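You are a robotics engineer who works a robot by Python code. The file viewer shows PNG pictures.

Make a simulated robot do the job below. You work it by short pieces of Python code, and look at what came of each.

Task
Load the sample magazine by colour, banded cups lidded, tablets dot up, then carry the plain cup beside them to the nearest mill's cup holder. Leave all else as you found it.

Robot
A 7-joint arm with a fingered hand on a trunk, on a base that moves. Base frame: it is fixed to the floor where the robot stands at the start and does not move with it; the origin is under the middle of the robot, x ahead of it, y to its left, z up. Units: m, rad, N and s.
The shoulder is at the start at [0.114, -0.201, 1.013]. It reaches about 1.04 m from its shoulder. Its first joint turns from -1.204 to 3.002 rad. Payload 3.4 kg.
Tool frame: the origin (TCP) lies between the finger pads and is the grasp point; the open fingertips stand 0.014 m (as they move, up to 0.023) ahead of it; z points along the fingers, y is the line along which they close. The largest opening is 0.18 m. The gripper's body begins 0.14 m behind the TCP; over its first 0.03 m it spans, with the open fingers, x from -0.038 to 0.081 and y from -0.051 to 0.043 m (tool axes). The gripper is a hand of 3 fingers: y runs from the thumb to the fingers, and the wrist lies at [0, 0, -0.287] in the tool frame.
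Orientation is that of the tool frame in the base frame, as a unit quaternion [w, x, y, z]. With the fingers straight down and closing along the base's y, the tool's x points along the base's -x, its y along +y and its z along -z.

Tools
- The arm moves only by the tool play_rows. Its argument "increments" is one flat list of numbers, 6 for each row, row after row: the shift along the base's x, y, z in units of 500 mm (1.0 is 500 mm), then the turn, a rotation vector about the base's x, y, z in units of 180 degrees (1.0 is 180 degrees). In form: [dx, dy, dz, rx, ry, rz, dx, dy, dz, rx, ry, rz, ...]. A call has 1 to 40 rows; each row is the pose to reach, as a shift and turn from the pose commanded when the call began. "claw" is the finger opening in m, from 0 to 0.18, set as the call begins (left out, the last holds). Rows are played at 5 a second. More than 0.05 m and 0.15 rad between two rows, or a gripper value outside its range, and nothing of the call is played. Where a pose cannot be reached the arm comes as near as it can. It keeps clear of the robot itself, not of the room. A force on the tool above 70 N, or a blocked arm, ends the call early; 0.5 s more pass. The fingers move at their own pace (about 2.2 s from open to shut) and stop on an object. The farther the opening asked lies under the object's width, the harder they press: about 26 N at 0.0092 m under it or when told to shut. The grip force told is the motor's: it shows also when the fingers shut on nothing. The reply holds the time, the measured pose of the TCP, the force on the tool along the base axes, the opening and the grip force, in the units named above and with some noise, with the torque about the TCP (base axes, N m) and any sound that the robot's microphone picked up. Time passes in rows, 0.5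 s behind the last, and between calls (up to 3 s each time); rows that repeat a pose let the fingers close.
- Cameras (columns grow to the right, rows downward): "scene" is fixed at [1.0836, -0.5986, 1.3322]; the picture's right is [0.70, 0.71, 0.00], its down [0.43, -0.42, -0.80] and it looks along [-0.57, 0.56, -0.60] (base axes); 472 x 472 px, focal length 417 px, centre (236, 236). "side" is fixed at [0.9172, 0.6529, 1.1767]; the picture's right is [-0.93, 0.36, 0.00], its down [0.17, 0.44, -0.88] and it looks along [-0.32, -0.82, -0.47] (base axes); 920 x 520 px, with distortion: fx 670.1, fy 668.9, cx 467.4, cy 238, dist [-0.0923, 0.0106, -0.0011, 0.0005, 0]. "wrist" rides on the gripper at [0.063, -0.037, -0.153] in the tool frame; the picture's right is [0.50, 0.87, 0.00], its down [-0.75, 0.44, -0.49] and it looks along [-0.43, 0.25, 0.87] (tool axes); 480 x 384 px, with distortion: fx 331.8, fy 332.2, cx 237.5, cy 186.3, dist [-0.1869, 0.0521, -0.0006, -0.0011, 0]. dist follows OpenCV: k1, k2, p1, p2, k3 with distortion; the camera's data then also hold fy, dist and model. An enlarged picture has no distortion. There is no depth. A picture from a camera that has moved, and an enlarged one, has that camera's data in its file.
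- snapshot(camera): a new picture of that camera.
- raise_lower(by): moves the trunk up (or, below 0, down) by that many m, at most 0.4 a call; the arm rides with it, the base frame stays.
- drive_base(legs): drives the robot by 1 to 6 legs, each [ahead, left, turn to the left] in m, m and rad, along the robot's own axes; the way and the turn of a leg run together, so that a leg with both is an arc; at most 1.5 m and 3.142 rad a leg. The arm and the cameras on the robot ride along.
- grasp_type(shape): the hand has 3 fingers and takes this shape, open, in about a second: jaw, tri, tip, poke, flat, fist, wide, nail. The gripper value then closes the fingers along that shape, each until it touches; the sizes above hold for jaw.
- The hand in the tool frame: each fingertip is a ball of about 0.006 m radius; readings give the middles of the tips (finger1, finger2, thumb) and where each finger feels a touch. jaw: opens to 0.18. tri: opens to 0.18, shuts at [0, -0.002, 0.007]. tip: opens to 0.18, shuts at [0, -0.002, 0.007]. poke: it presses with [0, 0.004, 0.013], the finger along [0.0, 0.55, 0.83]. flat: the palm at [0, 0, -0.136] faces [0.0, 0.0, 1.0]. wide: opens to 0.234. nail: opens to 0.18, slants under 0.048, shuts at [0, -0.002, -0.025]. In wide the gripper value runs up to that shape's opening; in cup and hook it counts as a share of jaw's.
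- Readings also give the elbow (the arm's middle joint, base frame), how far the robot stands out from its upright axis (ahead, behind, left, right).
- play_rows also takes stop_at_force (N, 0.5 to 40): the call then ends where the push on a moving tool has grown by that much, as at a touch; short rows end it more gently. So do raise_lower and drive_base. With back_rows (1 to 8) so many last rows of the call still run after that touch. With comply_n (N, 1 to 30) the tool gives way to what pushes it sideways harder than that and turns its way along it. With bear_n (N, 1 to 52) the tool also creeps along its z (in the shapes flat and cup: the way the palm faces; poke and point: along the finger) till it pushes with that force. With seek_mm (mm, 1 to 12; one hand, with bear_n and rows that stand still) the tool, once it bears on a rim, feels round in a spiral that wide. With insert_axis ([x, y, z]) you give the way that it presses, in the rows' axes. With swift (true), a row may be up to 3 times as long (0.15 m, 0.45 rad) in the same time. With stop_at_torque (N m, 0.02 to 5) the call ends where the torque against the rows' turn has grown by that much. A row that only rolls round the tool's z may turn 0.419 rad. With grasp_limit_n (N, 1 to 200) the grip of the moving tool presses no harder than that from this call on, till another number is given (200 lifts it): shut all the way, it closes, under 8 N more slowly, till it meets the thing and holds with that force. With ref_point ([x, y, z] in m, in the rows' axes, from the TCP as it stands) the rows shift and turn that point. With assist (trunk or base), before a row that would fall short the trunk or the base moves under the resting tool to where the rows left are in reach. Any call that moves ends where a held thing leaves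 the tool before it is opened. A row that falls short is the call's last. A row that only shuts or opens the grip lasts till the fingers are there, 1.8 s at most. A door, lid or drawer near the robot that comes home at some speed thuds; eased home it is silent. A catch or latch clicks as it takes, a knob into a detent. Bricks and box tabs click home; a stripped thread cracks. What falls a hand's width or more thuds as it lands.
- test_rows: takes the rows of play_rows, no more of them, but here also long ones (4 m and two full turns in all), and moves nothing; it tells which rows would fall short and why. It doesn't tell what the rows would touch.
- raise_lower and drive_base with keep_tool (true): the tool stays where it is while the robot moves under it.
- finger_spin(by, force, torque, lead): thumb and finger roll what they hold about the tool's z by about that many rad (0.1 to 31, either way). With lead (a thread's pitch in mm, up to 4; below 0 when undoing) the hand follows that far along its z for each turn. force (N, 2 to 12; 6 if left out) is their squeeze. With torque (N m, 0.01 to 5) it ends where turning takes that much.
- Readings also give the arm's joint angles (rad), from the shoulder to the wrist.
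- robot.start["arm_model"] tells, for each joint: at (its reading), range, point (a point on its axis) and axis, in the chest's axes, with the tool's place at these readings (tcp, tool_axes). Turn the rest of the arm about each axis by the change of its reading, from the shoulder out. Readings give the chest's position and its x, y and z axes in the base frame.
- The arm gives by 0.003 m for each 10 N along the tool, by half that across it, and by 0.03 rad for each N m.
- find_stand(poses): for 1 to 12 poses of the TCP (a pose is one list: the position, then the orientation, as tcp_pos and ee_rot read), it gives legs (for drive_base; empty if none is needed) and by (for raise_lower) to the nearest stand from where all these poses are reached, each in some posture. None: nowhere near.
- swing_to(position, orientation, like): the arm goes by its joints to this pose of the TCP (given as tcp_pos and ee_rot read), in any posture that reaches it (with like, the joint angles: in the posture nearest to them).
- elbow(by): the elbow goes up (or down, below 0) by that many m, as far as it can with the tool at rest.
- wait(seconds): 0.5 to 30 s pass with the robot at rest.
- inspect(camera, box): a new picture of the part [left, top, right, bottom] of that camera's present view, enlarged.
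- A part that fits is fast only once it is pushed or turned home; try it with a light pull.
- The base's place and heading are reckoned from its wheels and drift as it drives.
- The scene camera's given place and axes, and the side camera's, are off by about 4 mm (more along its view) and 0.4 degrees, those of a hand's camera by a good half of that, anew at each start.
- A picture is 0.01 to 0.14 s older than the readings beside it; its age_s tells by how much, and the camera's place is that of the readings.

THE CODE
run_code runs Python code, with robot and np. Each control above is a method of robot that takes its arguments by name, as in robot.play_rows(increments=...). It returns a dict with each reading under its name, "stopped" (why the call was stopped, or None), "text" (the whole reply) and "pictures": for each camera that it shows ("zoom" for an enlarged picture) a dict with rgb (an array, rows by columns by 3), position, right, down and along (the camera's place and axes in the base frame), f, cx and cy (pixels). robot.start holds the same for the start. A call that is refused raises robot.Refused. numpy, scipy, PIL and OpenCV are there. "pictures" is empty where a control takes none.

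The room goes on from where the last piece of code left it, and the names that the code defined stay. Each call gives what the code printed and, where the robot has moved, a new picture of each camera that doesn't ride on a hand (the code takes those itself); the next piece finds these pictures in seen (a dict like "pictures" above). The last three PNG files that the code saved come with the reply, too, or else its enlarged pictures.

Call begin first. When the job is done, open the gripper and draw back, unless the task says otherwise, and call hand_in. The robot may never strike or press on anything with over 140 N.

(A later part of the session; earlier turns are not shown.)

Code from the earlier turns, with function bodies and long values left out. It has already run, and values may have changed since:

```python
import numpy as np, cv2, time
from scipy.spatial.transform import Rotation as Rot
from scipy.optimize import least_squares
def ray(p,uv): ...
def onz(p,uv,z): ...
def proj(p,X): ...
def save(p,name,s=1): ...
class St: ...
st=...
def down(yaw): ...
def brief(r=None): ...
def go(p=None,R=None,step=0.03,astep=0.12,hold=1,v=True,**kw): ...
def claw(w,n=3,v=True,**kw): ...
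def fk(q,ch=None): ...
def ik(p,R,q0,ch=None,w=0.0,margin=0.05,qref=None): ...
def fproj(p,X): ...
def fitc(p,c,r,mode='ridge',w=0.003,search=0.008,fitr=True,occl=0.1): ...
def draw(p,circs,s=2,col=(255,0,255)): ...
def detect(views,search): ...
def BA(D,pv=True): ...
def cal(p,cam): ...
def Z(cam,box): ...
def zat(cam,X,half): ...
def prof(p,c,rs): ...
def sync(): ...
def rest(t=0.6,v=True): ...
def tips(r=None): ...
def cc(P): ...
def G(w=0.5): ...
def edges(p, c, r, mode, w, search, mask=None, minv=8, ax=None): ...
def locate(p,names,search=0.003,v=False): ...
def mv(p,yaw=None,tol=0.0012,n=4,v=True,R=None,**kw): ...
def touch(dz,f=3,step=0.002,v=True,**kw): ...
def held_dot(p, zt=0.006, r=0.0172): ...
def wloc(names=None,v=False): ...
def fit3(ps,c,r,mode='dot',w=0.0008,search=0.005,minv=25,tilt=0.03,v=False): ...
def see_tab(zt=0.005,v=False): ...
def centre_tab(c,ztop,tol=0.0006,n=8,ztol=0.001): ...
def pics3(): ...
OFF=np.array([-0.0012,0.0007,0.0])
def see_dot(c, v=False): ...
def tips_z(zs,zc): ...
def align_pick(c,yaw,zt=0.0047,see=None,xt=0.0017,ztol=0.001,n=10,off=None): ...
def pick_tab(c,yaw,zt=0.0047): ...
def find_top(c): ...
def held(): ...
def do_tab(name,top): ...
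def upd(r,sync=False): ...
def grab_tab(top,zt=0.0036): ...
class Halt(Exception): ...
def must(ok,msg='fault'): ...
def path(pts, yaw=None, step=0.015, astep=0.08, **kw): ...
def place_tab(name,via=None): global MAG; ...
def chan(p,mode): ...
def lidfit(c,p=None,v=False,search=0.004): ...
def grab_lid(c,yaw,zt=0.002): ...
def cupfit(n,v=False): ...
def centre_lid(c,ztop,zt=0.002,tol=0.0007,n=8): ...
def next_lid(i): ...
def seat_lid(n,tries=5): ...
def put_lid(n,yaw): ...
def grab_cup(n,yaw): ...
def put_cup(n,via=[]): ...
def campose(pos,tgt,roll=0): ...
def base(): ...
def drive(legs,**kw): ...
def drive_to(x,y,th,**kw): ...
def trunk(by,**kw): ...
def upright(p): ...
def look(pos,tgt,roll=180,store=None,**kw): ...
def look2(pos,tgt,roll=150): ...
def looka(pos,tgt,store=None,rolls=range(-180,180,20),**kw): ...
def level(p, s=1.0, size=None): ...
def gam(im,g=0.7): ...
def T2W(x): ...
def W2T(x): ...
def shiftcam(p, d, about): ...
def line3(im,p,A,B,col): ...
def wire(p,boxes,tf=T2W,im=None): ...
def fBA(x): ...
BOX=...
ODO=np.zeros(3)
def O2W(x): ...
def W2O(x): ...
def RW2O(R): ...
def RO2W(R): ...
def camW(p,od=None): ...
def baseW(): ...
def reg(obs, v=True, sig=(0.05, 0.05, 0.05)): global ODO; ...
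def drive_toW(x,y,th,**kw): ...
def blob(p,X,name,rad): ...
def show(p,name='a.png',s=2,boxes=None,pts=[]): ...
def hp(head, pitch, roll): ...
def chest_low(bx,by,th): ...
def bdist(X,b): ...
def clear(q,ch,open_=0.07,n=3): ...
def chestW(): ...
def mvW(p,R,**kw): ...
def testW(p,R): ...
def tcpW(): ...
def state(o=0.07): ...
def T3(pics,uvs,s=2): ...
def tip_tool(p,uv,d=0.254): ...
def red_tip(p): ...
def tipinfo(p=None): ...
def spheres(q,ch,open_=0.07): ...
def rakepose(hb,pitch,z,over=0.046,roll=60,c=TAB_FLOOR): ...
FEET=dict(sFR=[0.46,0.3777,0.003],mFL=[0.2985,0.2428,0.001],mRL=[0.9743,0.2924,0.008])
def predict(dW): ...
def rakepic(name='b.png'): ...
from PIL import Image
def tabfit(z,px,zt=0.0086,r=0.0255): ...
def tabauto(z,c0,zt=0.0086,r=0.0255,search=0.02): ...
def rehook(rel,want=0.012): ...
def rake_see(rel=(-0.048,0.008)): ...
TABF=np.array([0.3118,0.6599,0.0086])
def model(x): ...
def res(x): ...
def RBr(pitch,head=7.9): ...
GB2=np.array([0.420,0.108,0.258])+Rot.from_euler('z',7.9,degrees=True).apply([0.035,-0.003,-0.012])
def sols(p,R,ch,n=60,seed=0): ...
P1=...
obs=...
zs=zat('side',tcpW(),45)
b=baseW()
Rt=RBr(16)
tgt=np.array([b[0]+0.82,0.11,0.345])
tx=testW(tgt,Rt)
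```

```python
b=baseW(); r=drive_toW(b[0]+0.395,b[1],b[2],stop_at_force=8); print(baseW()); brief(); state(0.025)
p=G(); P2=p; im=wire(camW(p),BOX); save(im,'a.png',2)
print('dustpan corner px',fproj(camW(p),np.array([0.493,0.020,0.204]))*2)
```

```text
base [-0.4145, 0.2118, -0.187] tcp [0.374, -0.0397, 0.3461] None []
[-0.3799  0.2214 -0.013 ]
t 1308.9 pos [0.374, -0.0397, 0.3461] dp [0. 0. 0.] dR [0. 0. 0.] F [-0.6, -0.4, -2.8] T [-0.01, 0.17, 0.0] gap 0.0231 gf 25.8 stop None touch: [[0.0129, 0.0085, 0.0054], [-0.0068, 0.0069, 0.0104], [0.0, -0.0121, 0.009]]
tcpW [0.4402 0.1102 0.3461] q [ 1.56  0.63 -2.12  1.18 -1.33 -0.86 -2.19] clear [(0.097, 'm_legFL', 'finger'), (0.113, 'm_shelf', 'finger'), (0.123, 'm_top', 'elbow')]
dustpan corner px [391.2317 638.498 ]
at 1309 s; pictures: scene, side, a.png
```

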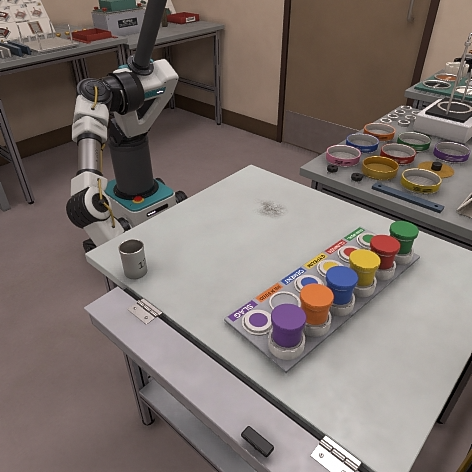

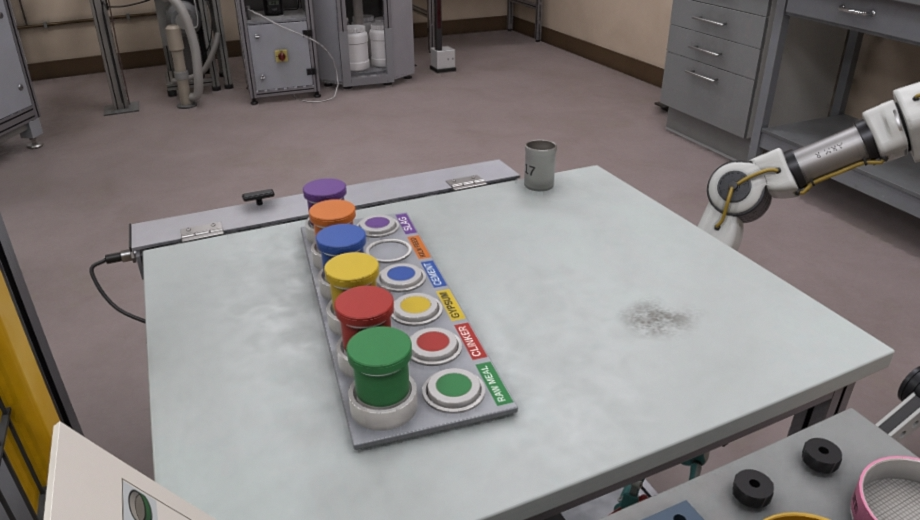

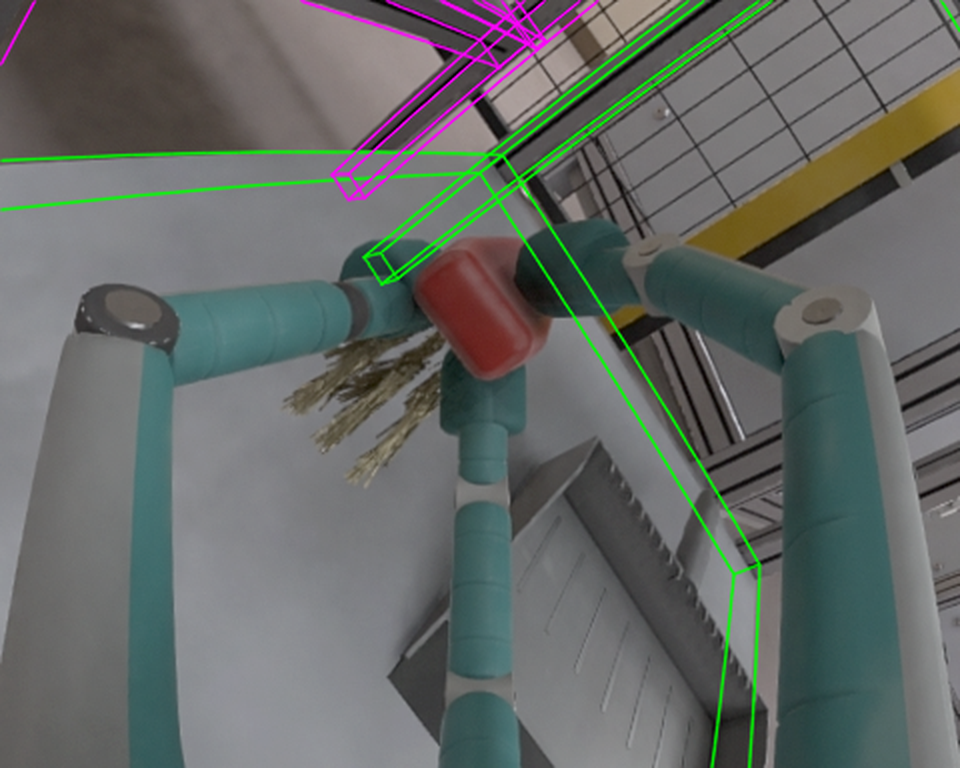

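```python
X=onz(camW(P2),(388/2,676/2),0.204); print(X)
ODO[:2]+=np.array([0.493,0.020])-X[:2]; print(baseW(),tcpW())
tgt=np.r_[GB2[:2]-[0.004,0],0.325]; r=go(W2O(tgt),RW2O(RBr(15)),step=0.008,stop_at_force=4); state(0.025)
for z_ in [0.30,0.285,0.275,0.265,0.257]:
    tgt[2]=z_; r=go(W2O(tgt),step=0.003,stop_at_force=5,hold=3)
    if r['stopped'] or r['short']: break
state(0.025); p=G(); Image.fromarray(gam(p['rgb'])).resize((960,768)).save('b.png')
```

```text
[0.4794 0.0096 0.204 ]
[-0.3664  0.2319 -0.013 ] [0.4538 0.1206 0.3461]
t 1312.2 pos [0.3681, -0.0489, 0.3247] dp [-1.4  0.9 -0.3] dR [-0.001  0.001  0.004] F [-0.1, 0.1, -2.8] T [0.0, 0.16, -0.02] gap 0.023 gf 26.6 stop None touch: [[0.0142, 0.008, 0.0048], [-0.0072, 0.0077, 0.0096], [0.0003, -0.0113, 0.0096]]
tcpW [0.4496 0.1105 0.3247] q [ 1.52  0.6  -2.13  1.09 -1.38 -0.89 -2.11] clear [(0.091, 'm_shelf', 'finger'), (0.099, 'm_legFL', 'finger'), (0.112, 'm_top', 'elbow')]
t 1315.5 pos [0.3691, -0.0486, 0.2999] dp [-0.4  1.2 -0.1] dR [-0.001 -0.     0.004] F [-0.5, -0.7, -2.2] T [0.01, 0.18, 0.02] gap 0.0231 gf 25.6 stop None touch: [[0.0136, 0.0081, 0.0055], [-0.007, 0.0078, 0.0096], [-0.0004, -0.0118, 0.0087]]
t 1318.2 pos [0.3671, -0.0492, 0.2871] dp [-2.4  0.6  2.1] dR [-0.001 -0.     0.004] F [-0.3, -0.2, -1.6] T [0.02, 0.19, 0.0] gap 0.0231 gf 25.6 stop None touch: [[0.0128, 0.008, 0.0046], [-0.0063, 0.0083, 0.0107], [0.0006, -0.0124, 0.009]]
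t 1320.5 pos [0.3685, -0.0494, 0.2768] dp [-1.   0.4  1.8] dR [-0.    -0.005  0.002] F [0.0, -0.3, 0.8] T [0.02, -0.04, -0.01] gap 0.0229 gf 25.9 stop None touch: [[0.0142, 0.0088, 0.006], [-0.0069, 0.0082, 0.0092], [0.0004, -0.0104, 0.0082]]
t 1323.0 pos [0.3679, -0.0485, 0.2669] dp [-1.6  1.3  1.9] dR [-0.004 -0.013  0.002] F [-0.3, -0.5, 1.7] T [-0.01, -0.23, -0.04] gap 0.0229 gf 26.1 stop None touch: [[0.0146, 0.0079, 0.0035], [-0.006, 0.0087, 0.0085], [-0.0002, -0.0104, 0.0078]]
t 1325.2 pos [0.3681, -0.0508, 0.26] dp [-1.4 -1.   3. ] dR [-0.003 -0.018  0.003] F [-2.0, 0.5, 3.3] T [-0.02, -0.44, 0.08] gap 0.0233 gf 25.5 stop None touch: [[0.0147, 0.009, 0.0035], [-0.0055, 0.0089, 0.0071], [0.0002, -0.0106, 0.0078]]
tcpW [0.4499 0.1086 0.26  ] q [ 1.4   0.44 -2.15  0.73 -1.47 -0.95 -1.91] clear [(0.027, 'm_shelf', 'finger'), (0.099, 'm_legFL', 'finger'), (0.128, 'm_top', 'elbow')]
at 1326 s; pictures: scene, side, b.png
```

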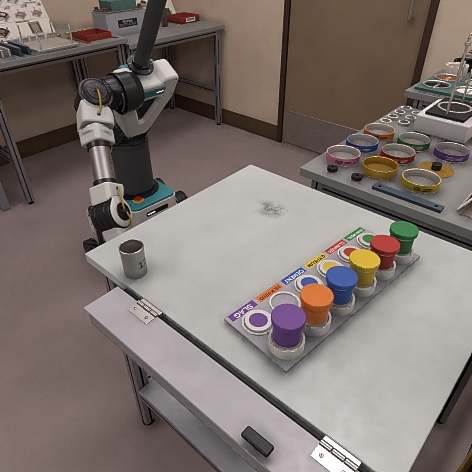

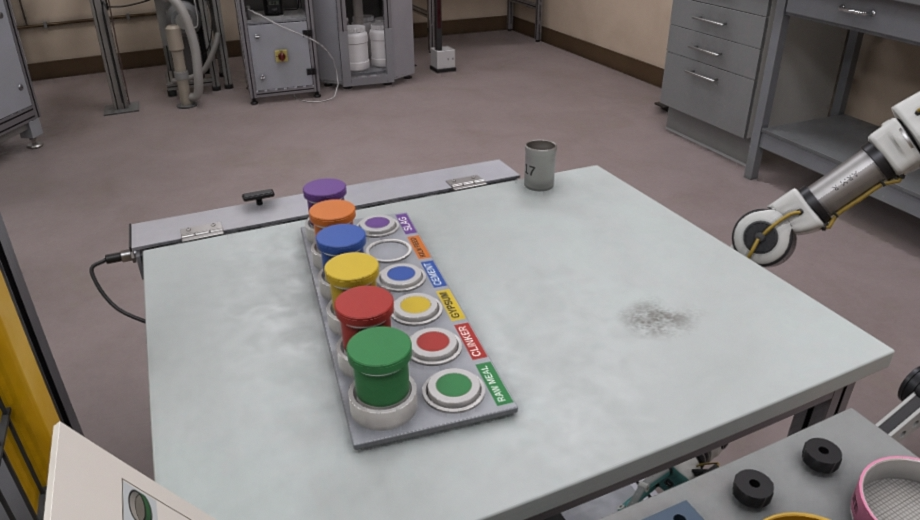

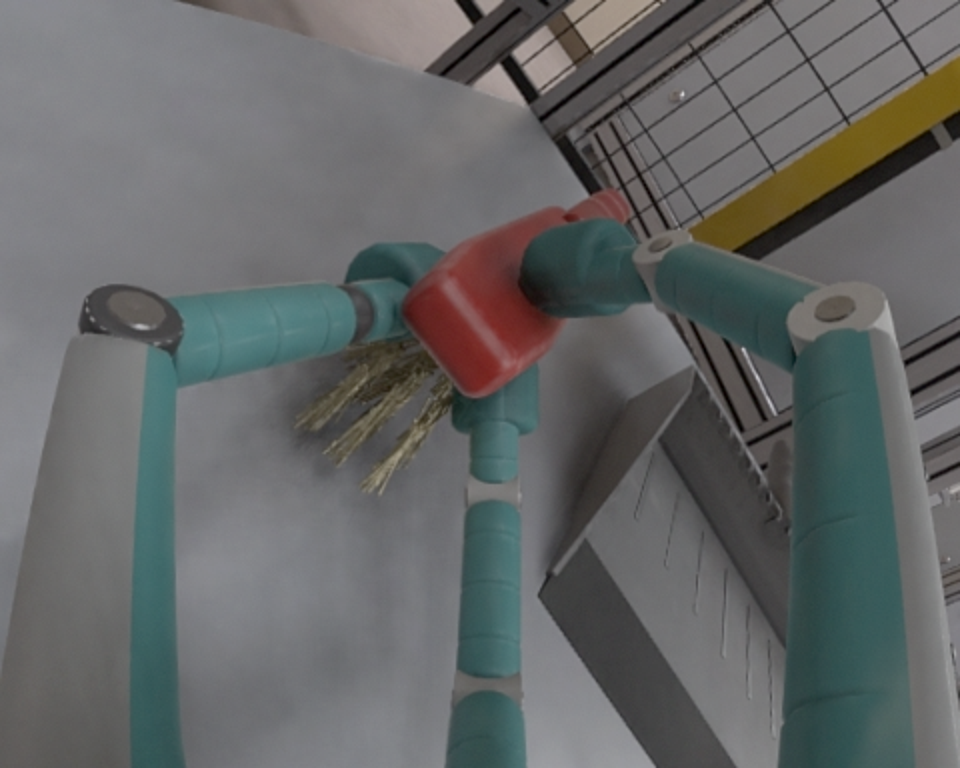

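```python
claw(0.0,n=4,grasp_limit_n=10)
tgt[2]=0.250; r=go(W2O(tgt),step=0.002,stop_at_force=5,hold=3)
claw(0.0,n=3,grasp_limit_n=4)
claw(0.034,n=4); claw(0.052,n=4); state(0.052)
p=G(); Image.fromarray(gam(p['rgb'])).resize((960,768)).save('b.png'); print(st.r['fingertips'])
```

```text
t 1326.9 pos [0.3684, -0.05, 0.258] dp [-1.1 -0.2  1. ] dR [-0.003 -0.015  0.006] F [-1.2, -0.2, 1.4] T [-0.01, -0.31, 0.07] gap 0.0233 gf 9.7 stop None touch: [[0.0136, 0.0088, 0.0053], [-0.0057, 0.0084, 0.0065], [0.0012, -0.0122, 0.0068]]
t 1329.3 pos [0.3692, -0.0493, 0.2543] dp [-0.3  0.5  4.3] dR [-0.001 -0.018  0.005] F [-2.0, -0.3, 4.2] T [-0.01, -0.4, 0.06] gap 0.0243 gf 10.1 stop None touch: [[0.0141, 0.01, 0.0053], [-0.0046, 0.0079, 0.0074], [0.0011, -0.0139, 0.0058]]
t 1330.4 pos [0.3695, -0.0493, 0.2541] dp [0.  0.5 4.1] dR [-0.002 -0.016  0.001] F [-1.6, -0.2, 2.8] T [-0.01, -0.24, 0.04] gap 0.0241 gf 4.3 stop None touch: [[0.0148, 0.0096, 0.006], [-0.0052, 0.0068, 0.0069], [0.0012, -0.0158, 0.0056]]
t 1332.7 pos [0.3694, -0.0496, 0.2544] dp [-0.1  0.2  4.4] dR [-0.001 -0.016  0.007] F [0.6, 0.4, 0.8] T [-0.02, 0.01, -0.01] gap 0.0309 gf 0.0 stop None touch: [[0.0132, 0.0084, 0.0068], [-0.008, 0.0082, 0.0061], -]
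t 1334.1 pos [0.3694, -0.0494, 0.2542] dp [-0.1  0.4  4.2] dR [-0.001 -0.016  0.007] F [0.3, -1.1, 0.8] T [0.02, 0.02, -0.02] gap 0.052 gf 0.1 stop None
tcpW [0.4509 0.1102 0.2542] q [ 1.39  0.42 -2.15  0.7  -1.48 -0.95 -1.89] clear [(0.014, 'm_shelf', 'finger'), (0.087, 'm_legFL', 'finger'), (0.129, 'm_top', 'elbow')]
[[0.0285, 0.0158, 0.0071], [-0.0271, 0.0156, 0.0072], [0.0001, -0.0319, 0.0072]]
at 1335 s; pictures: scene, side, b.png
```

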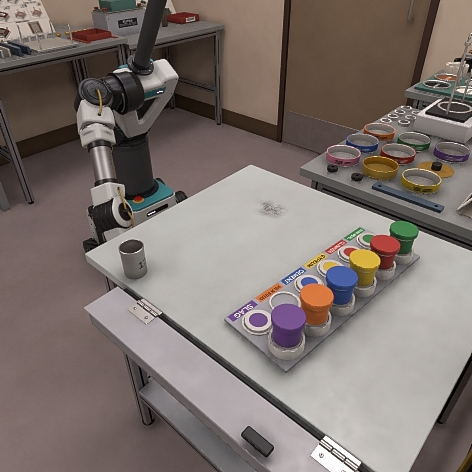

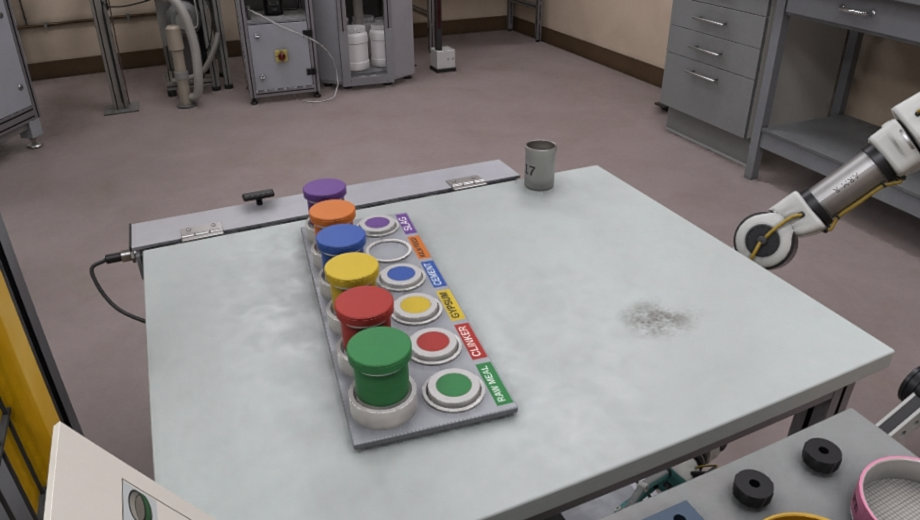

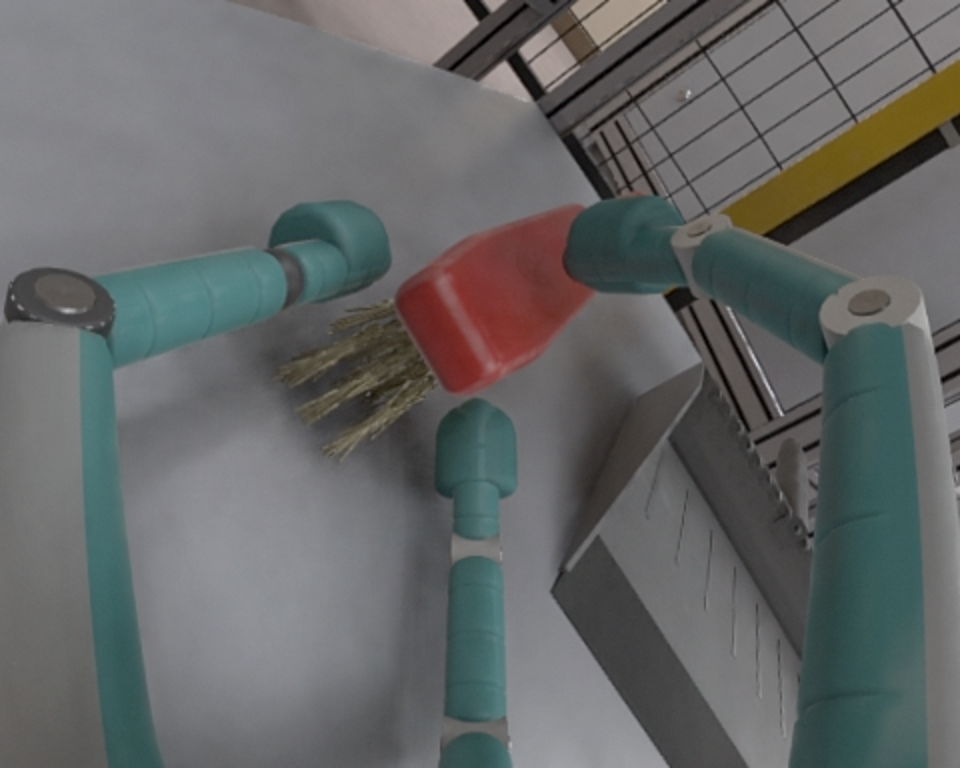

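```python
t=tcpW(); a=Rot.from_euler('z',12,degrees=True).apply([1,0,0])
r=go(W2O(t-a*0.08+[0,0,0.004]),step=0.008,stop_at_force=3)
r=go(W2O(t-a*0.11+[0,0,0.06]),step=0.015,stop_at_force=4,claw=0.10); state(0.1)
p=G(); PA=camW(p); im=gam(p['rgb']).copy(); im=cv2.resize(im,None,fx=2,fy=2,interpolation=cv2.INTER_CUBIC)
for X in [(0.420,0.108,0.258),(0.694,0.146,0.276),(0.493,0.020,0.204)]:
    u=fproj(PA,np.array(X))*2; cv2.circle(im,(int(u[0]),int(u[1])),4,(0,255,0),-1); print(u)
save(im,'a.png')
```

```text
t 1338.5 pos [0.2873, -0.052, 0.2591] dp [-2.2  0.3  0.9] dR [-0.003 -0.002 -0.003] F [-0.2, -0.3, 0.2] T [-0.02, 0.0, 0.04] gap 0.052 gf 0.0 stop None
t 1341.8 pos [0.26, -0.0516, 0.318] dp [0.5 1.8 3.8] dR [-0.001 -0.003 -0.004] F [0.0, 0.7, 0.3] T [0.03, 0.0, -0.01] gap 0.0998 gf 0.1 stop None
tcpW [0.3436 0.0891 0.318 ] q [ 1.41  0.75 -2.12  1.31 -1.41 -1.03 -2.27] clear [(0.061, 'm_shelf', 'finger'), (0.067, 'm_legFL', 'finger'), (0.164, 'm_top', 'elbow')]
[416.1172 323.3982]
[576.3327 209.3852]
[495.74   490.4389]
at 1342 s; pictures: scene, side, a.png
```

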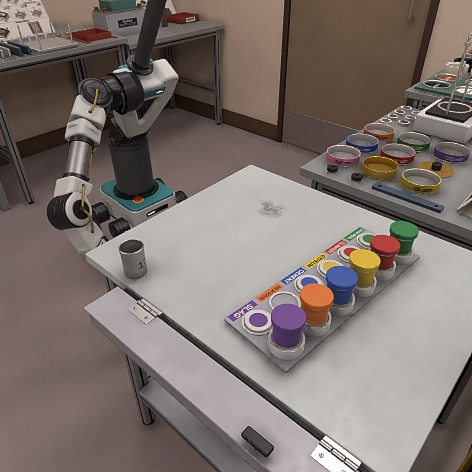

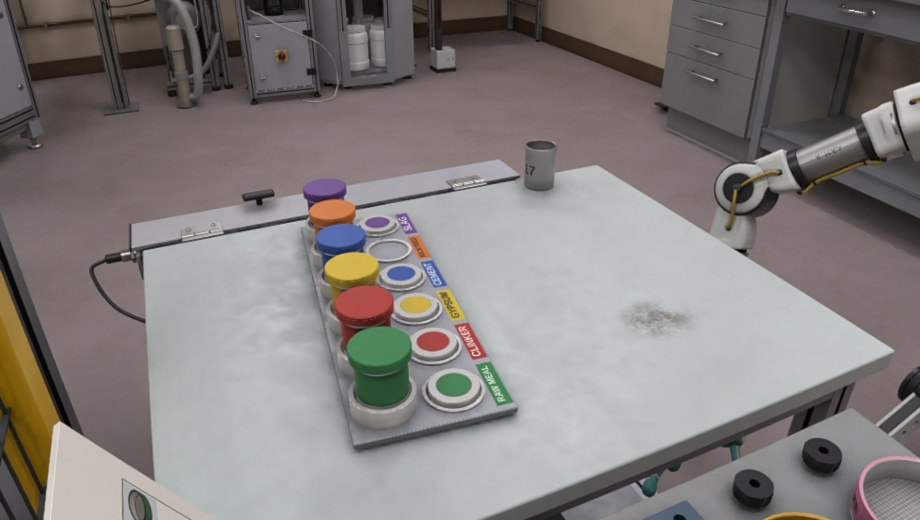

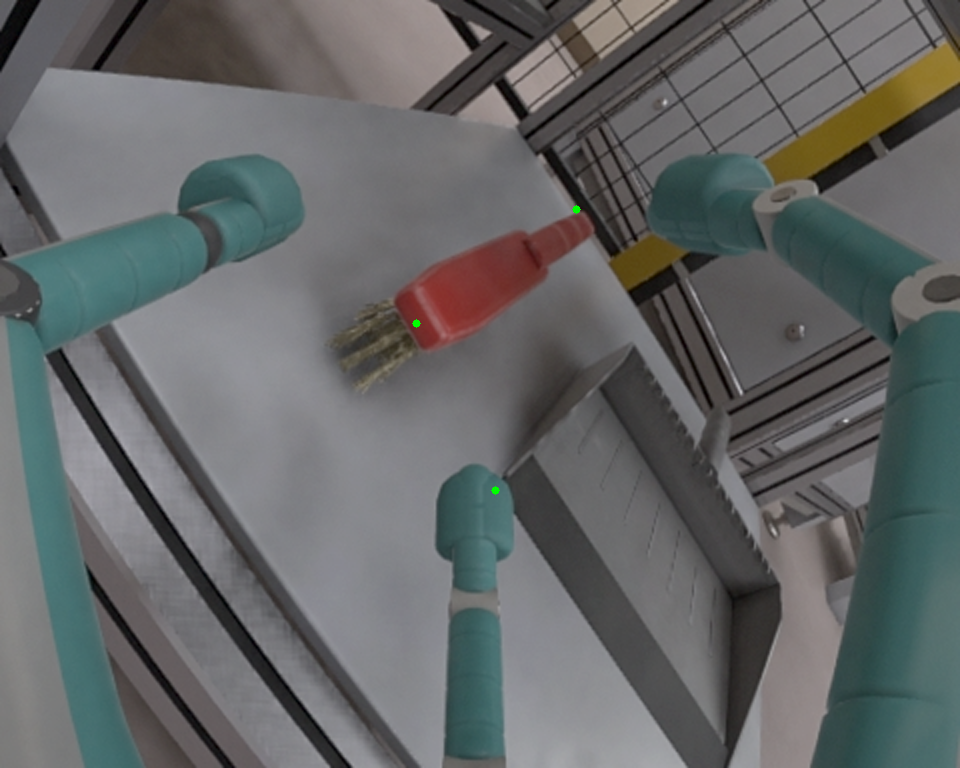

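```python
r=drive([[-0.30,0,0]],stop_at_force=8); print(baseW()); state(0.1)
for rel in [(0.45,-0.20),(0.50,-0.20),(0.55,-0.20),(0.5,-0.1)]:
  for yaw in (150,90,30,-90):
    ch=chest_low(TABF[0]-rel[0],TABF[1]-rel[1],0)
    q,e=ik(np.r_[TABF[:2],0.014],down(yaw),np.array([0.6,0.3,0,1.0,0,0.6,0]),ch,w=0.002)
    print(rel,yaw,q.round(2),round(e,4),fk(q,ch)[2][3].round(2),clear(q,ch,0.068,3)[1:])
print(st.r['text'])
```

```text
base [-0.7037, 0.27, -0.18] tcp [-0.0333, 0.0044, 0.3178] None []
[-0.6613  0.239  -0.006 ]
tcpW [0.045  0.0935 0.3178] q [ 1.41  0.75 -2.12  1.31 -1.41 -1.03 -2.27] clear [(0.227, 'm_shelf', 'finger'), (0.245, 'm_legFL', 'finger'), (0.265, 'floor', 'finger')]
(0.45, -0.2) 150 [ 0.51 -0.35  0.39  1.17 -0.35 -0.99  1.86] 0.0001 [0.05 0.78 0.52] [(0.078, 's_shelf', 'lump'), (0.209, 's_legFR', 'finger')]
(0.45, -0.2) 90 [ 0.69  0.51 -0.82  1.14 -2.59  0.89  0.5 ] 0.0001 [0.11 0.49 0.54] [(0.068, 's_shelf', 'lump'), (0.176, 's_legFR', 'lump')]
(0.45, -0.2) 30 [ 0.57  0.42 -0.55  1.16 -2.71  0.96  1.39] 0.0001 [0.07 0.52 0.53] [(0.078, 's_shelf', 'lump'), (0.176, 's_legFR', 'lump')]
(0.45, -0.2) -90 [ 0.41 -0.07 -0.08  1.22 -0.09 -1.05  0.12] 0.0 [0.01 0.69 0.5 ] [(0.095, 's_shelf', 'wrist'), (0.209, 's_legFR', 'finger')]
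(0.5, -0.2) 150 [ 0.66 -0.35  0.47  1.04 -0.41 -0.98  1.86] 0.0001 [0.05 0.78 0.52] [(0.078, 's_shelf', 'lump'), (0.209, 's_legFR', 'finger')]
(0.5, -0.2) 90 [ 0.85  0.49 -0.96  0.99 -2.46  0.86  0.48] 0.0001 [0.11 0.5  0.55] [(0.069, 's_shelf', 'lump'), (0.176, 's_legFR', 'lump')]
(0.5, -0.2) 30 [ 0.7   0.42 -0.99  1.21  0.41 -0.95 -1.32] 0.0 [0.06 0.53 0.53] [(0.095, 's_shelf', 'wrist'), (0.209, 's_legFR', 'finger')]
(0.5, -0.2) -90 [ 0.53 -0.07 -0.08  1.1  -0.08 -1.06  0.11] 0.0 [0.01 0.69 0.5 ] [(0.095, 's_shelf', 'wrist'), (0.209, 's_legFR', 'finger')]
(0.55, -0.2) 150 [ 0.81 -0.33  0.57  0.86 -0.5  -0.94  1.88] 0.0001 [0.06 0.77 0.53] [(0.079, 's_shelf', 'lump'), (0.209, 's_legFR', 'finger')]
(0.55, -0.2) 90 [ 1.02  0.44 -1.16  0.8  -2.27  0.79  0.43] 0.0001 [0.11 0.52 0.57] [(0.072, 's_shelf', 'lump'), (0.176, 's_legFR', 'lump')]
(0.55, -0.2) 30 [ 0.79  0.33 -0.92  1.06  0.45 -0.96 -1.45] 0.0 [0.04 0.56 0.53] [(0.095, 's_shelf', 'wrist'), (0.209, 's_legFR', 'finger')]
(0.55, -0.2) -90 [ 0.68 -0.08 -0.07  0.94 -0.07 -1.04  0.12] 0.0 [0.02 0.69 0.51] [(0.095, 's_shelf', 'wrist'), (0.209, 's_legFR', 'finger')]
(0.5, -0.1) 150 [ 0.58 -0.35  0.14  0.99 -0.42 -0.98  2.19] 0.0001 [0.03 0.69 0.52] [(0.095, 's_shelf', 'wrist'), (0.209, 's_legFR', 'finger')]
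(0.5, -0.1) 90 [ 0.91  0.34 -1.07  0.96 -2.56  0.91  0.66] 0.0001 [0.13 0.46 0.54] [(0.058, 's_shelf', 'lump'), (0.142, 'm_legFL', 'elbow')]
(0.5, -0.1) 30 [ 0.7   0.22 -0.96  1.13  0.26 -1.03 -1.27] 0.0 [0.06 0.5  0.51] [(0.095, 's_shelf', 'wrist'), (0.209, 's_legFR', 'finger')]
(0.5, -0.1) -90 [ 0.55 -0.25 -0.06  1.01 -0.29 -1.02  0.21] 0.0 [0.02 0.66 0.51] [(0.095, 's_shelf', 'wrist'), (0.209, 's_legFR', 'finger')]
t: 1348.7
tcp_pos: [-0.0333, 0.0044, 0.3178]
ee_rot: [0.022, 0.729, 0.229, 0.645]
force: [0.6, -0.4, -0.3]
ft_torque: [-0.02, -0.03, 0.0]
finger_gap: 0.0998
gripper_force: 0.0
shape: jaw
fingertips: [[0.0484, 0.0284, 0.0068], [-0.0486, 0.028, 0.0068], [-0.0001, -0.0566, 0.0076]]
joint angles: [1.407, 0.752, -2.119, 1.312, -1.412, -1.033, -2.267]
elbow: [-0.4065, -0.2399, 0.6688]
trunk travel left (down, up): [-0.001, 0.541]
robot x, y, heading: [-0.7037, 0.27, -0.18]
stands out: [0.742, 0.289, 0.26, 0.529]
chest position: [-0.5413, 0.2344, 0.8948]
chest axes: [[0.8166, -0.1488, -0.5576], [0.1823, 0.9832, 0.0045], [0.5476, -0.1054, 0.8301]]
at 1349 s; pictures: scene, side
```

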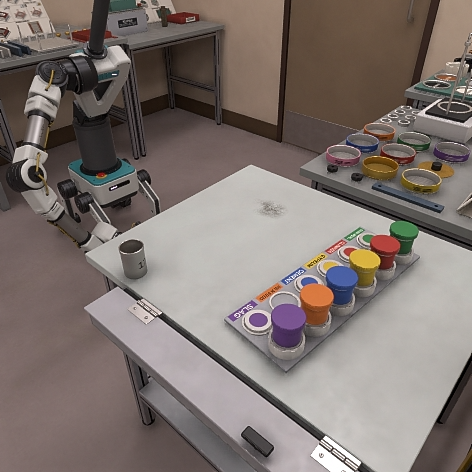

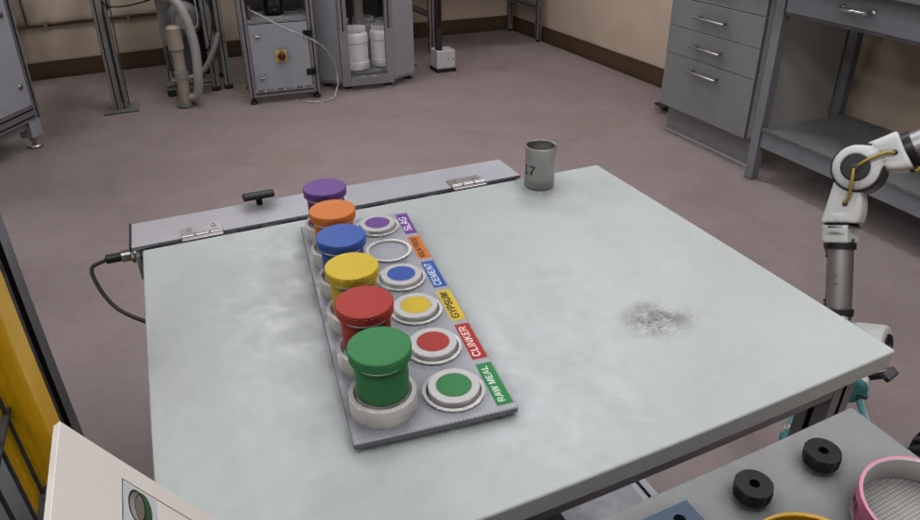

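```python
b=baseW(); tgt=np.array([b[0]+0.58,b[1]-0.2,0.17])
for yaw in (-90,-60,-30): print(yaw,testW(tgt,down(yaw)))
if 'every row' in testW(tgt,down(-70)):
    r=go(W2O(tgt),RW2O(down(-70)),step=0.03,astep=0.1,claw=0.068); state(0.068); print(st.r['text'].split('\n')[10:14])
```

```text
-90 every row is in reach
-60 every row is in reach
-30 would fall short: row 1 (row 1: joint 3, 5 at its end (1 is at the shoulder); short by 0.061 m and 0.698 rad; another posture of the arm reaches the last pose; with assist the robot looks for a place from which the rows are in reach)
t 1354.1 pos [-0.1662, -0.0269, 0.1684] dp [ 0.9  0.5 -1.6] dR [ 0.002 -0.001  0.002] F [0.3, 0.4, 0.8] T [0.04, 0.02, 0.03] gap 0.0685 gf 0.0 stop None
tcpW [-0.0805  0.0397  0.1684] q [ 1.64  0.65 -1.97  1.34 -1.92  0.81 -2.59] clear [(0.16, 'floor', 'finger'), (0.307, 'm_shelf', 'finger'), (0.322, 'm_apron', 'lump')]
['elbow: [-0.3312, -0.22, 0.7158]', "joints allow a turn about the tool's z of: [6.283, -0.349]", 'trunk travel left (down, up): [-0.001, 0.541]', 'robot x, y, heading: [-0.7036, 0.2699, -0.18]']
at 1354 s; pictures: scene, side
```

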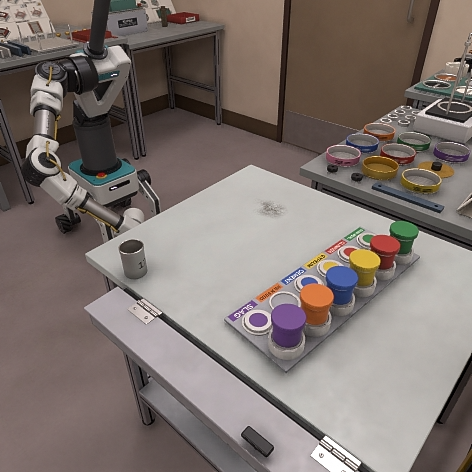

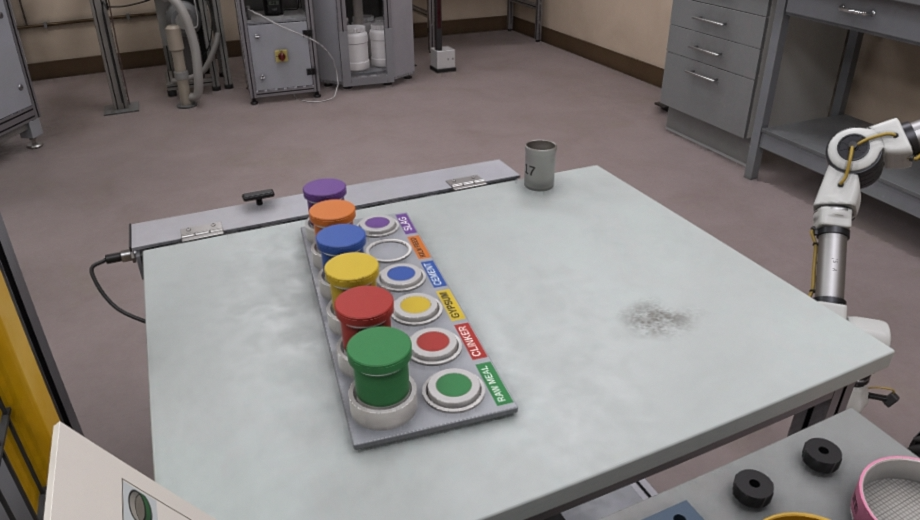

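```python
r=go(st.p,RW2O(down(-140)),astep=0.14,v=False); r=go(st.p,RW2O(down(-210)),astep=0.14,v=False)
r=robot.elbow(by=-0.10); upd(r); state(0.068); print(O2W(st.r['elbow']))
b=baseW(); rel=tcpW()[:2]-b[:2]
drive_toW(b[0],TABF[1]-rel[1],0.0); drive_toW(TABF[0]-rel[0]-0.03,TABF[1]-rel[1],0.0); print(baseW()); state(0.068)
p=G(); PF=p; save(wire(camW(p),BOX),'a.png',2)
```

```text
tcpW [-0.0823  0.0386  0.1701] q [ 0.94  0.6  -0.81  1.39 -2.44  1.29 -0.53] clear [(0.16, 'floor', 'finger'), (0.3, 'm_shelf', 'cam'), (0.317, 'm_legFL', 'cam')]
[-0.3516 -0.1688  0.5846]
base [-0.5982, 0.8956, -0.182] tcp [-0.0523, 0.5956, 0.1712] None []
base [-0.2384, 0.8116, -0.186] tcp [0.3047, 0.5189, 0.169] None []
[-0.2968  0.853  -0.012 ]
tcpW [0.2888 0.6588 0.169 ] q [ 0.94  0.6  -0.81  1.39 -2.44  1.29 -0.53] clear [(0.077, 's_shelf', 'cam'), (0.159, 'floor', 'finger'), (0.188, 's_apron', 'lump')]
at 1368 s; pictures: scene, side, a.png
```

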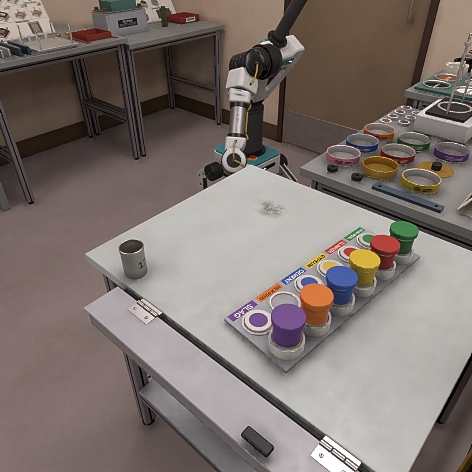

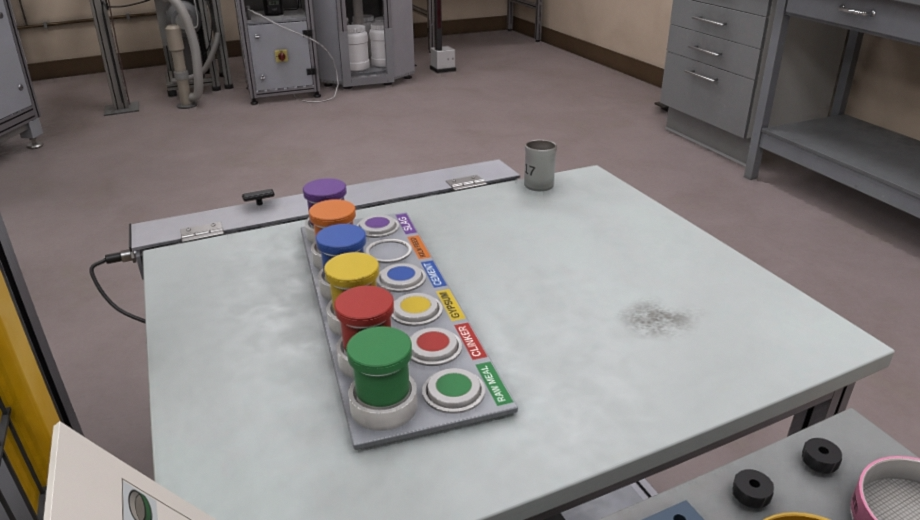

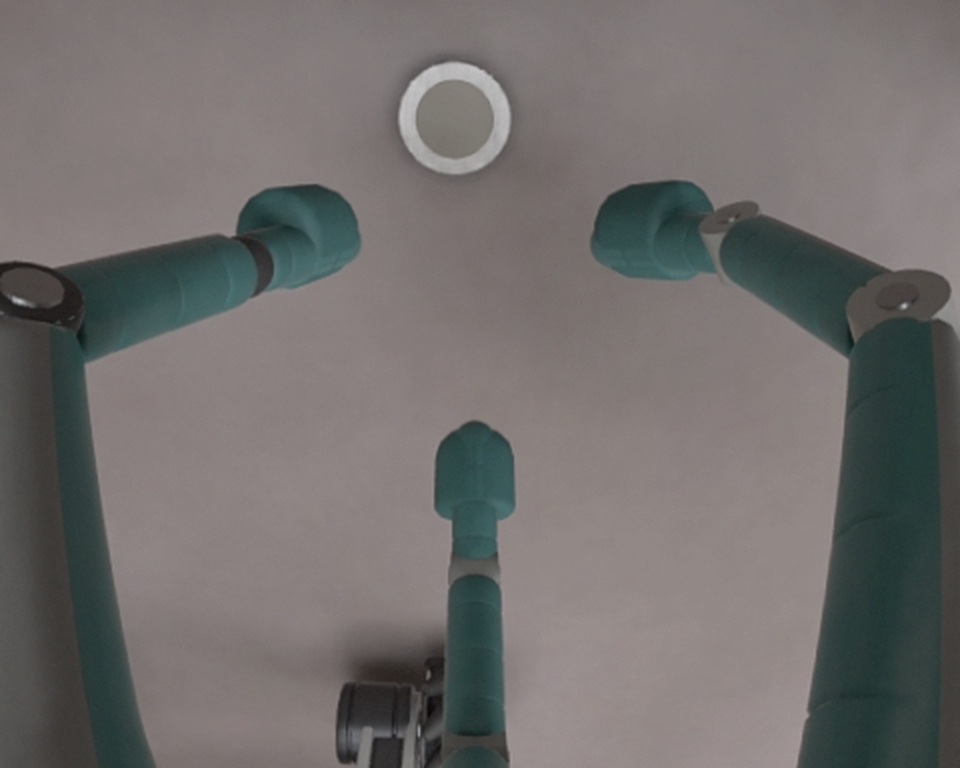

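```python
def blank_fit(p,c0,search=0.006,zfix=None):
    # centre of the blank side from its inner disc (r 0.0175); zfix: known height of the face
    c=np.array(c0,float); r=0.0175
    f=fitc(p,c,r,'dark',w=0.001,search=search,fitr=True,occl=0.3)
    if f is None: return None
    c=f['c']; e=edges(p,c,f['r'],'dark',0.0008,0.002,minv=12); Rr=ray(p,e); P=p['position']
    X=P+Rr*((c[2]-P[2])/Rr[:,2])[:,None]
    s=least_squares(lambda x:(np.linalg.norm(X[:,:2]-x[:2],axis=1)-x[2])/0.0002,[c[0],c[1],f['r']],loss='cauchy',x_scale=1e-3)
    return np.r_[s.x[:2],c[2]],s.x[2],len(e)
c0=onz(PF,(455/2,118/2),0.0086); c,rr,n=blank_fit(PF,c0); print(c,rr,n,O2W(c))
Rg=RW2O(down(150)); tg=lambda c,z: np.r_[(c-Rg.apply(OFF))[:2],z]
print(predict(O2W(tg(c,0.014))-tcpW()))
for z_ in (0.08,0.04):
    mv(tg(c,z_),R=Rg,n=2,step=0.015,stop_at_force=5); p=G(); c,rr,n=blank_fit(p,c); print(c,rr,n)
state(0.068); save(draw(p,[(c,0.0175),(c,0.0255)]),'a.png')
```

```text
[0.3344 0.5238 0.0086] 0.017998309652671383 96 [0.3172 0.6688 0.0086]
[(0.005, 'floor', 'finger'), (0.061, 's_shelf', 'lump'), (0.185, 's_legFR', 'lump')]
t 1373.5 pos [0.3354, 0.5249, 0.0813] dp [-0.3  1.3  1.3] dR [ 0.003  0.001 -0.003] F [-0.3, -0.6, -0.4] T [-0.02, 0.0, 0.0] gap 0.0685 gf 0.2 stop None
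[0.3337 0.5243 0.0086] 0.018078697803096105 90
t 1376.9 pos [0.3348, 0.5243, 0.0392] dp [-0.3  0.2 -0.8] dR [ 0.003  0.001 -0.003] F [-0.2, 0.2, 0.4] T [0.0, 0.0, -0.03] gap 0.0685 gf 0.1 stop None
[0.3327 0.5246 0.0086] 0.018215761945608092 96
tcpW [0.3172 0.6691 0.0391] q [ 1.03  0.33 -0.82  0.74 -2.47  0.95 -0.77] clear [(0.03, 'floor', 'finger'), (0.079, 's_shelf', 'lump'), (0.187, 's_legFR', 'lump')]
at 1377 s; pictures: scene, side, a.png
```

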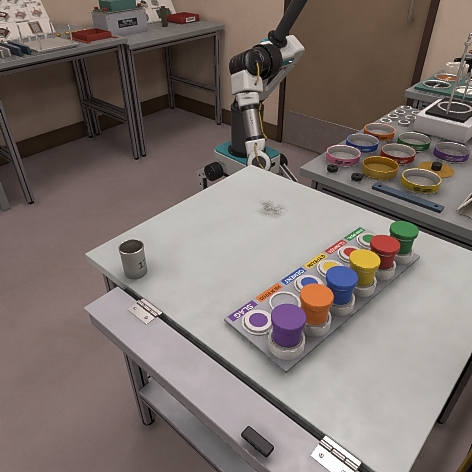

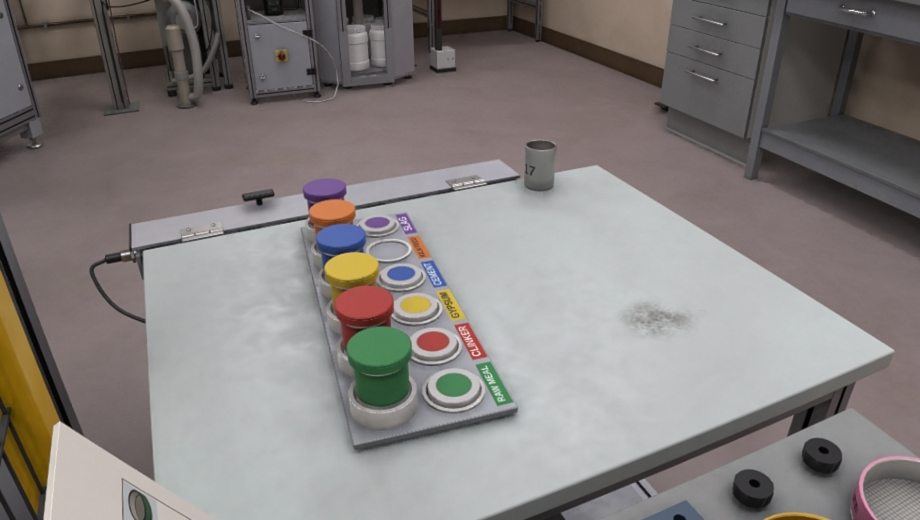

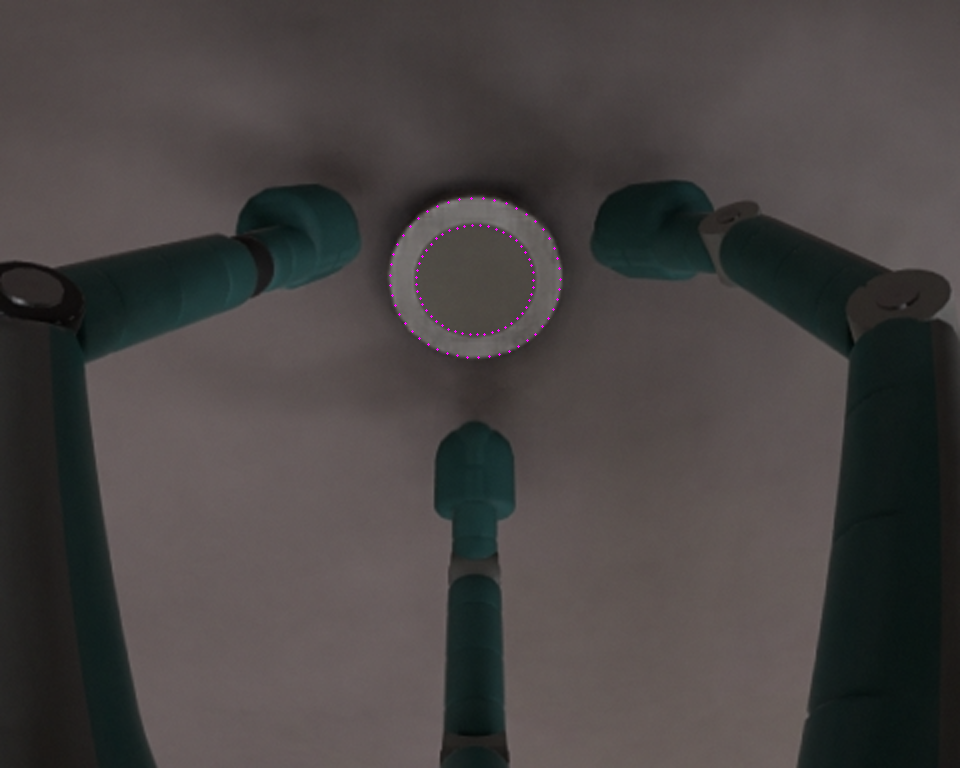

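```python
c[2]=0.0137; c,rr,n=blank_fit(p,c+[0.002,0,0]); print(c,rr)
mv(tg(c,0.032),R=Rg,n=3,step=0.005,stop_at_force=4)
p=G(); c,rr,n=blank_fit(p,c); print(c,rr,'err',(p['tp']-tg(c,0))[:2]*1000)
r=touch(-0.024,f=2.5,step=0.0015); rest()
p=G(); ztop=p['tp'][2]-0.0138+0.0086; c[2]=ztop; c,rr,n=blank_fit(p,c); print(c,rr,'err',(p['tp']-tg(c,0))[:2]*1000)
print(st.r['text'].split('\n')[3:11])
save(gam(draw(p,[(c,0.0175),(c,0.0255)])),'a.png')
```

```text
[0.3347 0.5242 0.0137] 0.01771466198327696
t 1378.3 pos [0.3357, 0.5237, 0.0323] dp [-0.4 -0.3  0.3] dR [ 0.003  0.001 -0.   ] F [0.1, -1.1, -0.2] T [-0.02, 0.01, 0.0] gap 0.0685 gf 0.0 stop None
[0.3358 0.5242 0.0137] 0.017582782760376427 err [-1.6025 -0.2996]
t 1382.1 pos [0.3356, 0.523, 0.0148] dp [-0.5 -1.   0. ] dR [ 0.001  0.002 -0.003] F [0.6, -1.4, 1.6] T [-0.04, 0.02, 0.0] gap 0.0687 gf 0.0 stop stopped in row 14: the force on the tool changed by as much as was asked; the commanded pose now lies on the row's line, as far along as the tool got touch: [[0.0352, 0.0211, 0.0144], [-0.036, 0.0201, 0.0143], -]
t 1382.7 pos [0.336, 0.5236, 0.0147] dp [-0.1 -0.4 -0.1] dR [-0. -0. -0.] F [-0.5, -0.4, 3.1] T [-0.08, 0.02, -0.01] gap 0.068 gf 0.1 stop None touch: [[0.0369, 0.0201, 0.015], [-0.0359, 0.0202, 0.0146], -]
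[0.3333 0.5233 0.0092] 0.01805049567020599 err [1.4132 0.511 ]
['force: [-1.0, -1.0, 2.6]', 'mean force: [-0.28, -0.63, 2.26]', 'ft_torque: [-0.1, -0.06, -0.03]', 'finger_gap: 0.0684', 'gripper_force: 0.0', 'shape: jaw', 'fingertips: [[0.0348, 0.0207, 0.0087], [-0.0355, 0.02, 0.0071], [-0.001, -0.0411, 0.0069]]', 'touch: [[0.0359, 0.0214, 0.0155], -, -]']
at 1383 s; pictures: scene, side, a.png
```

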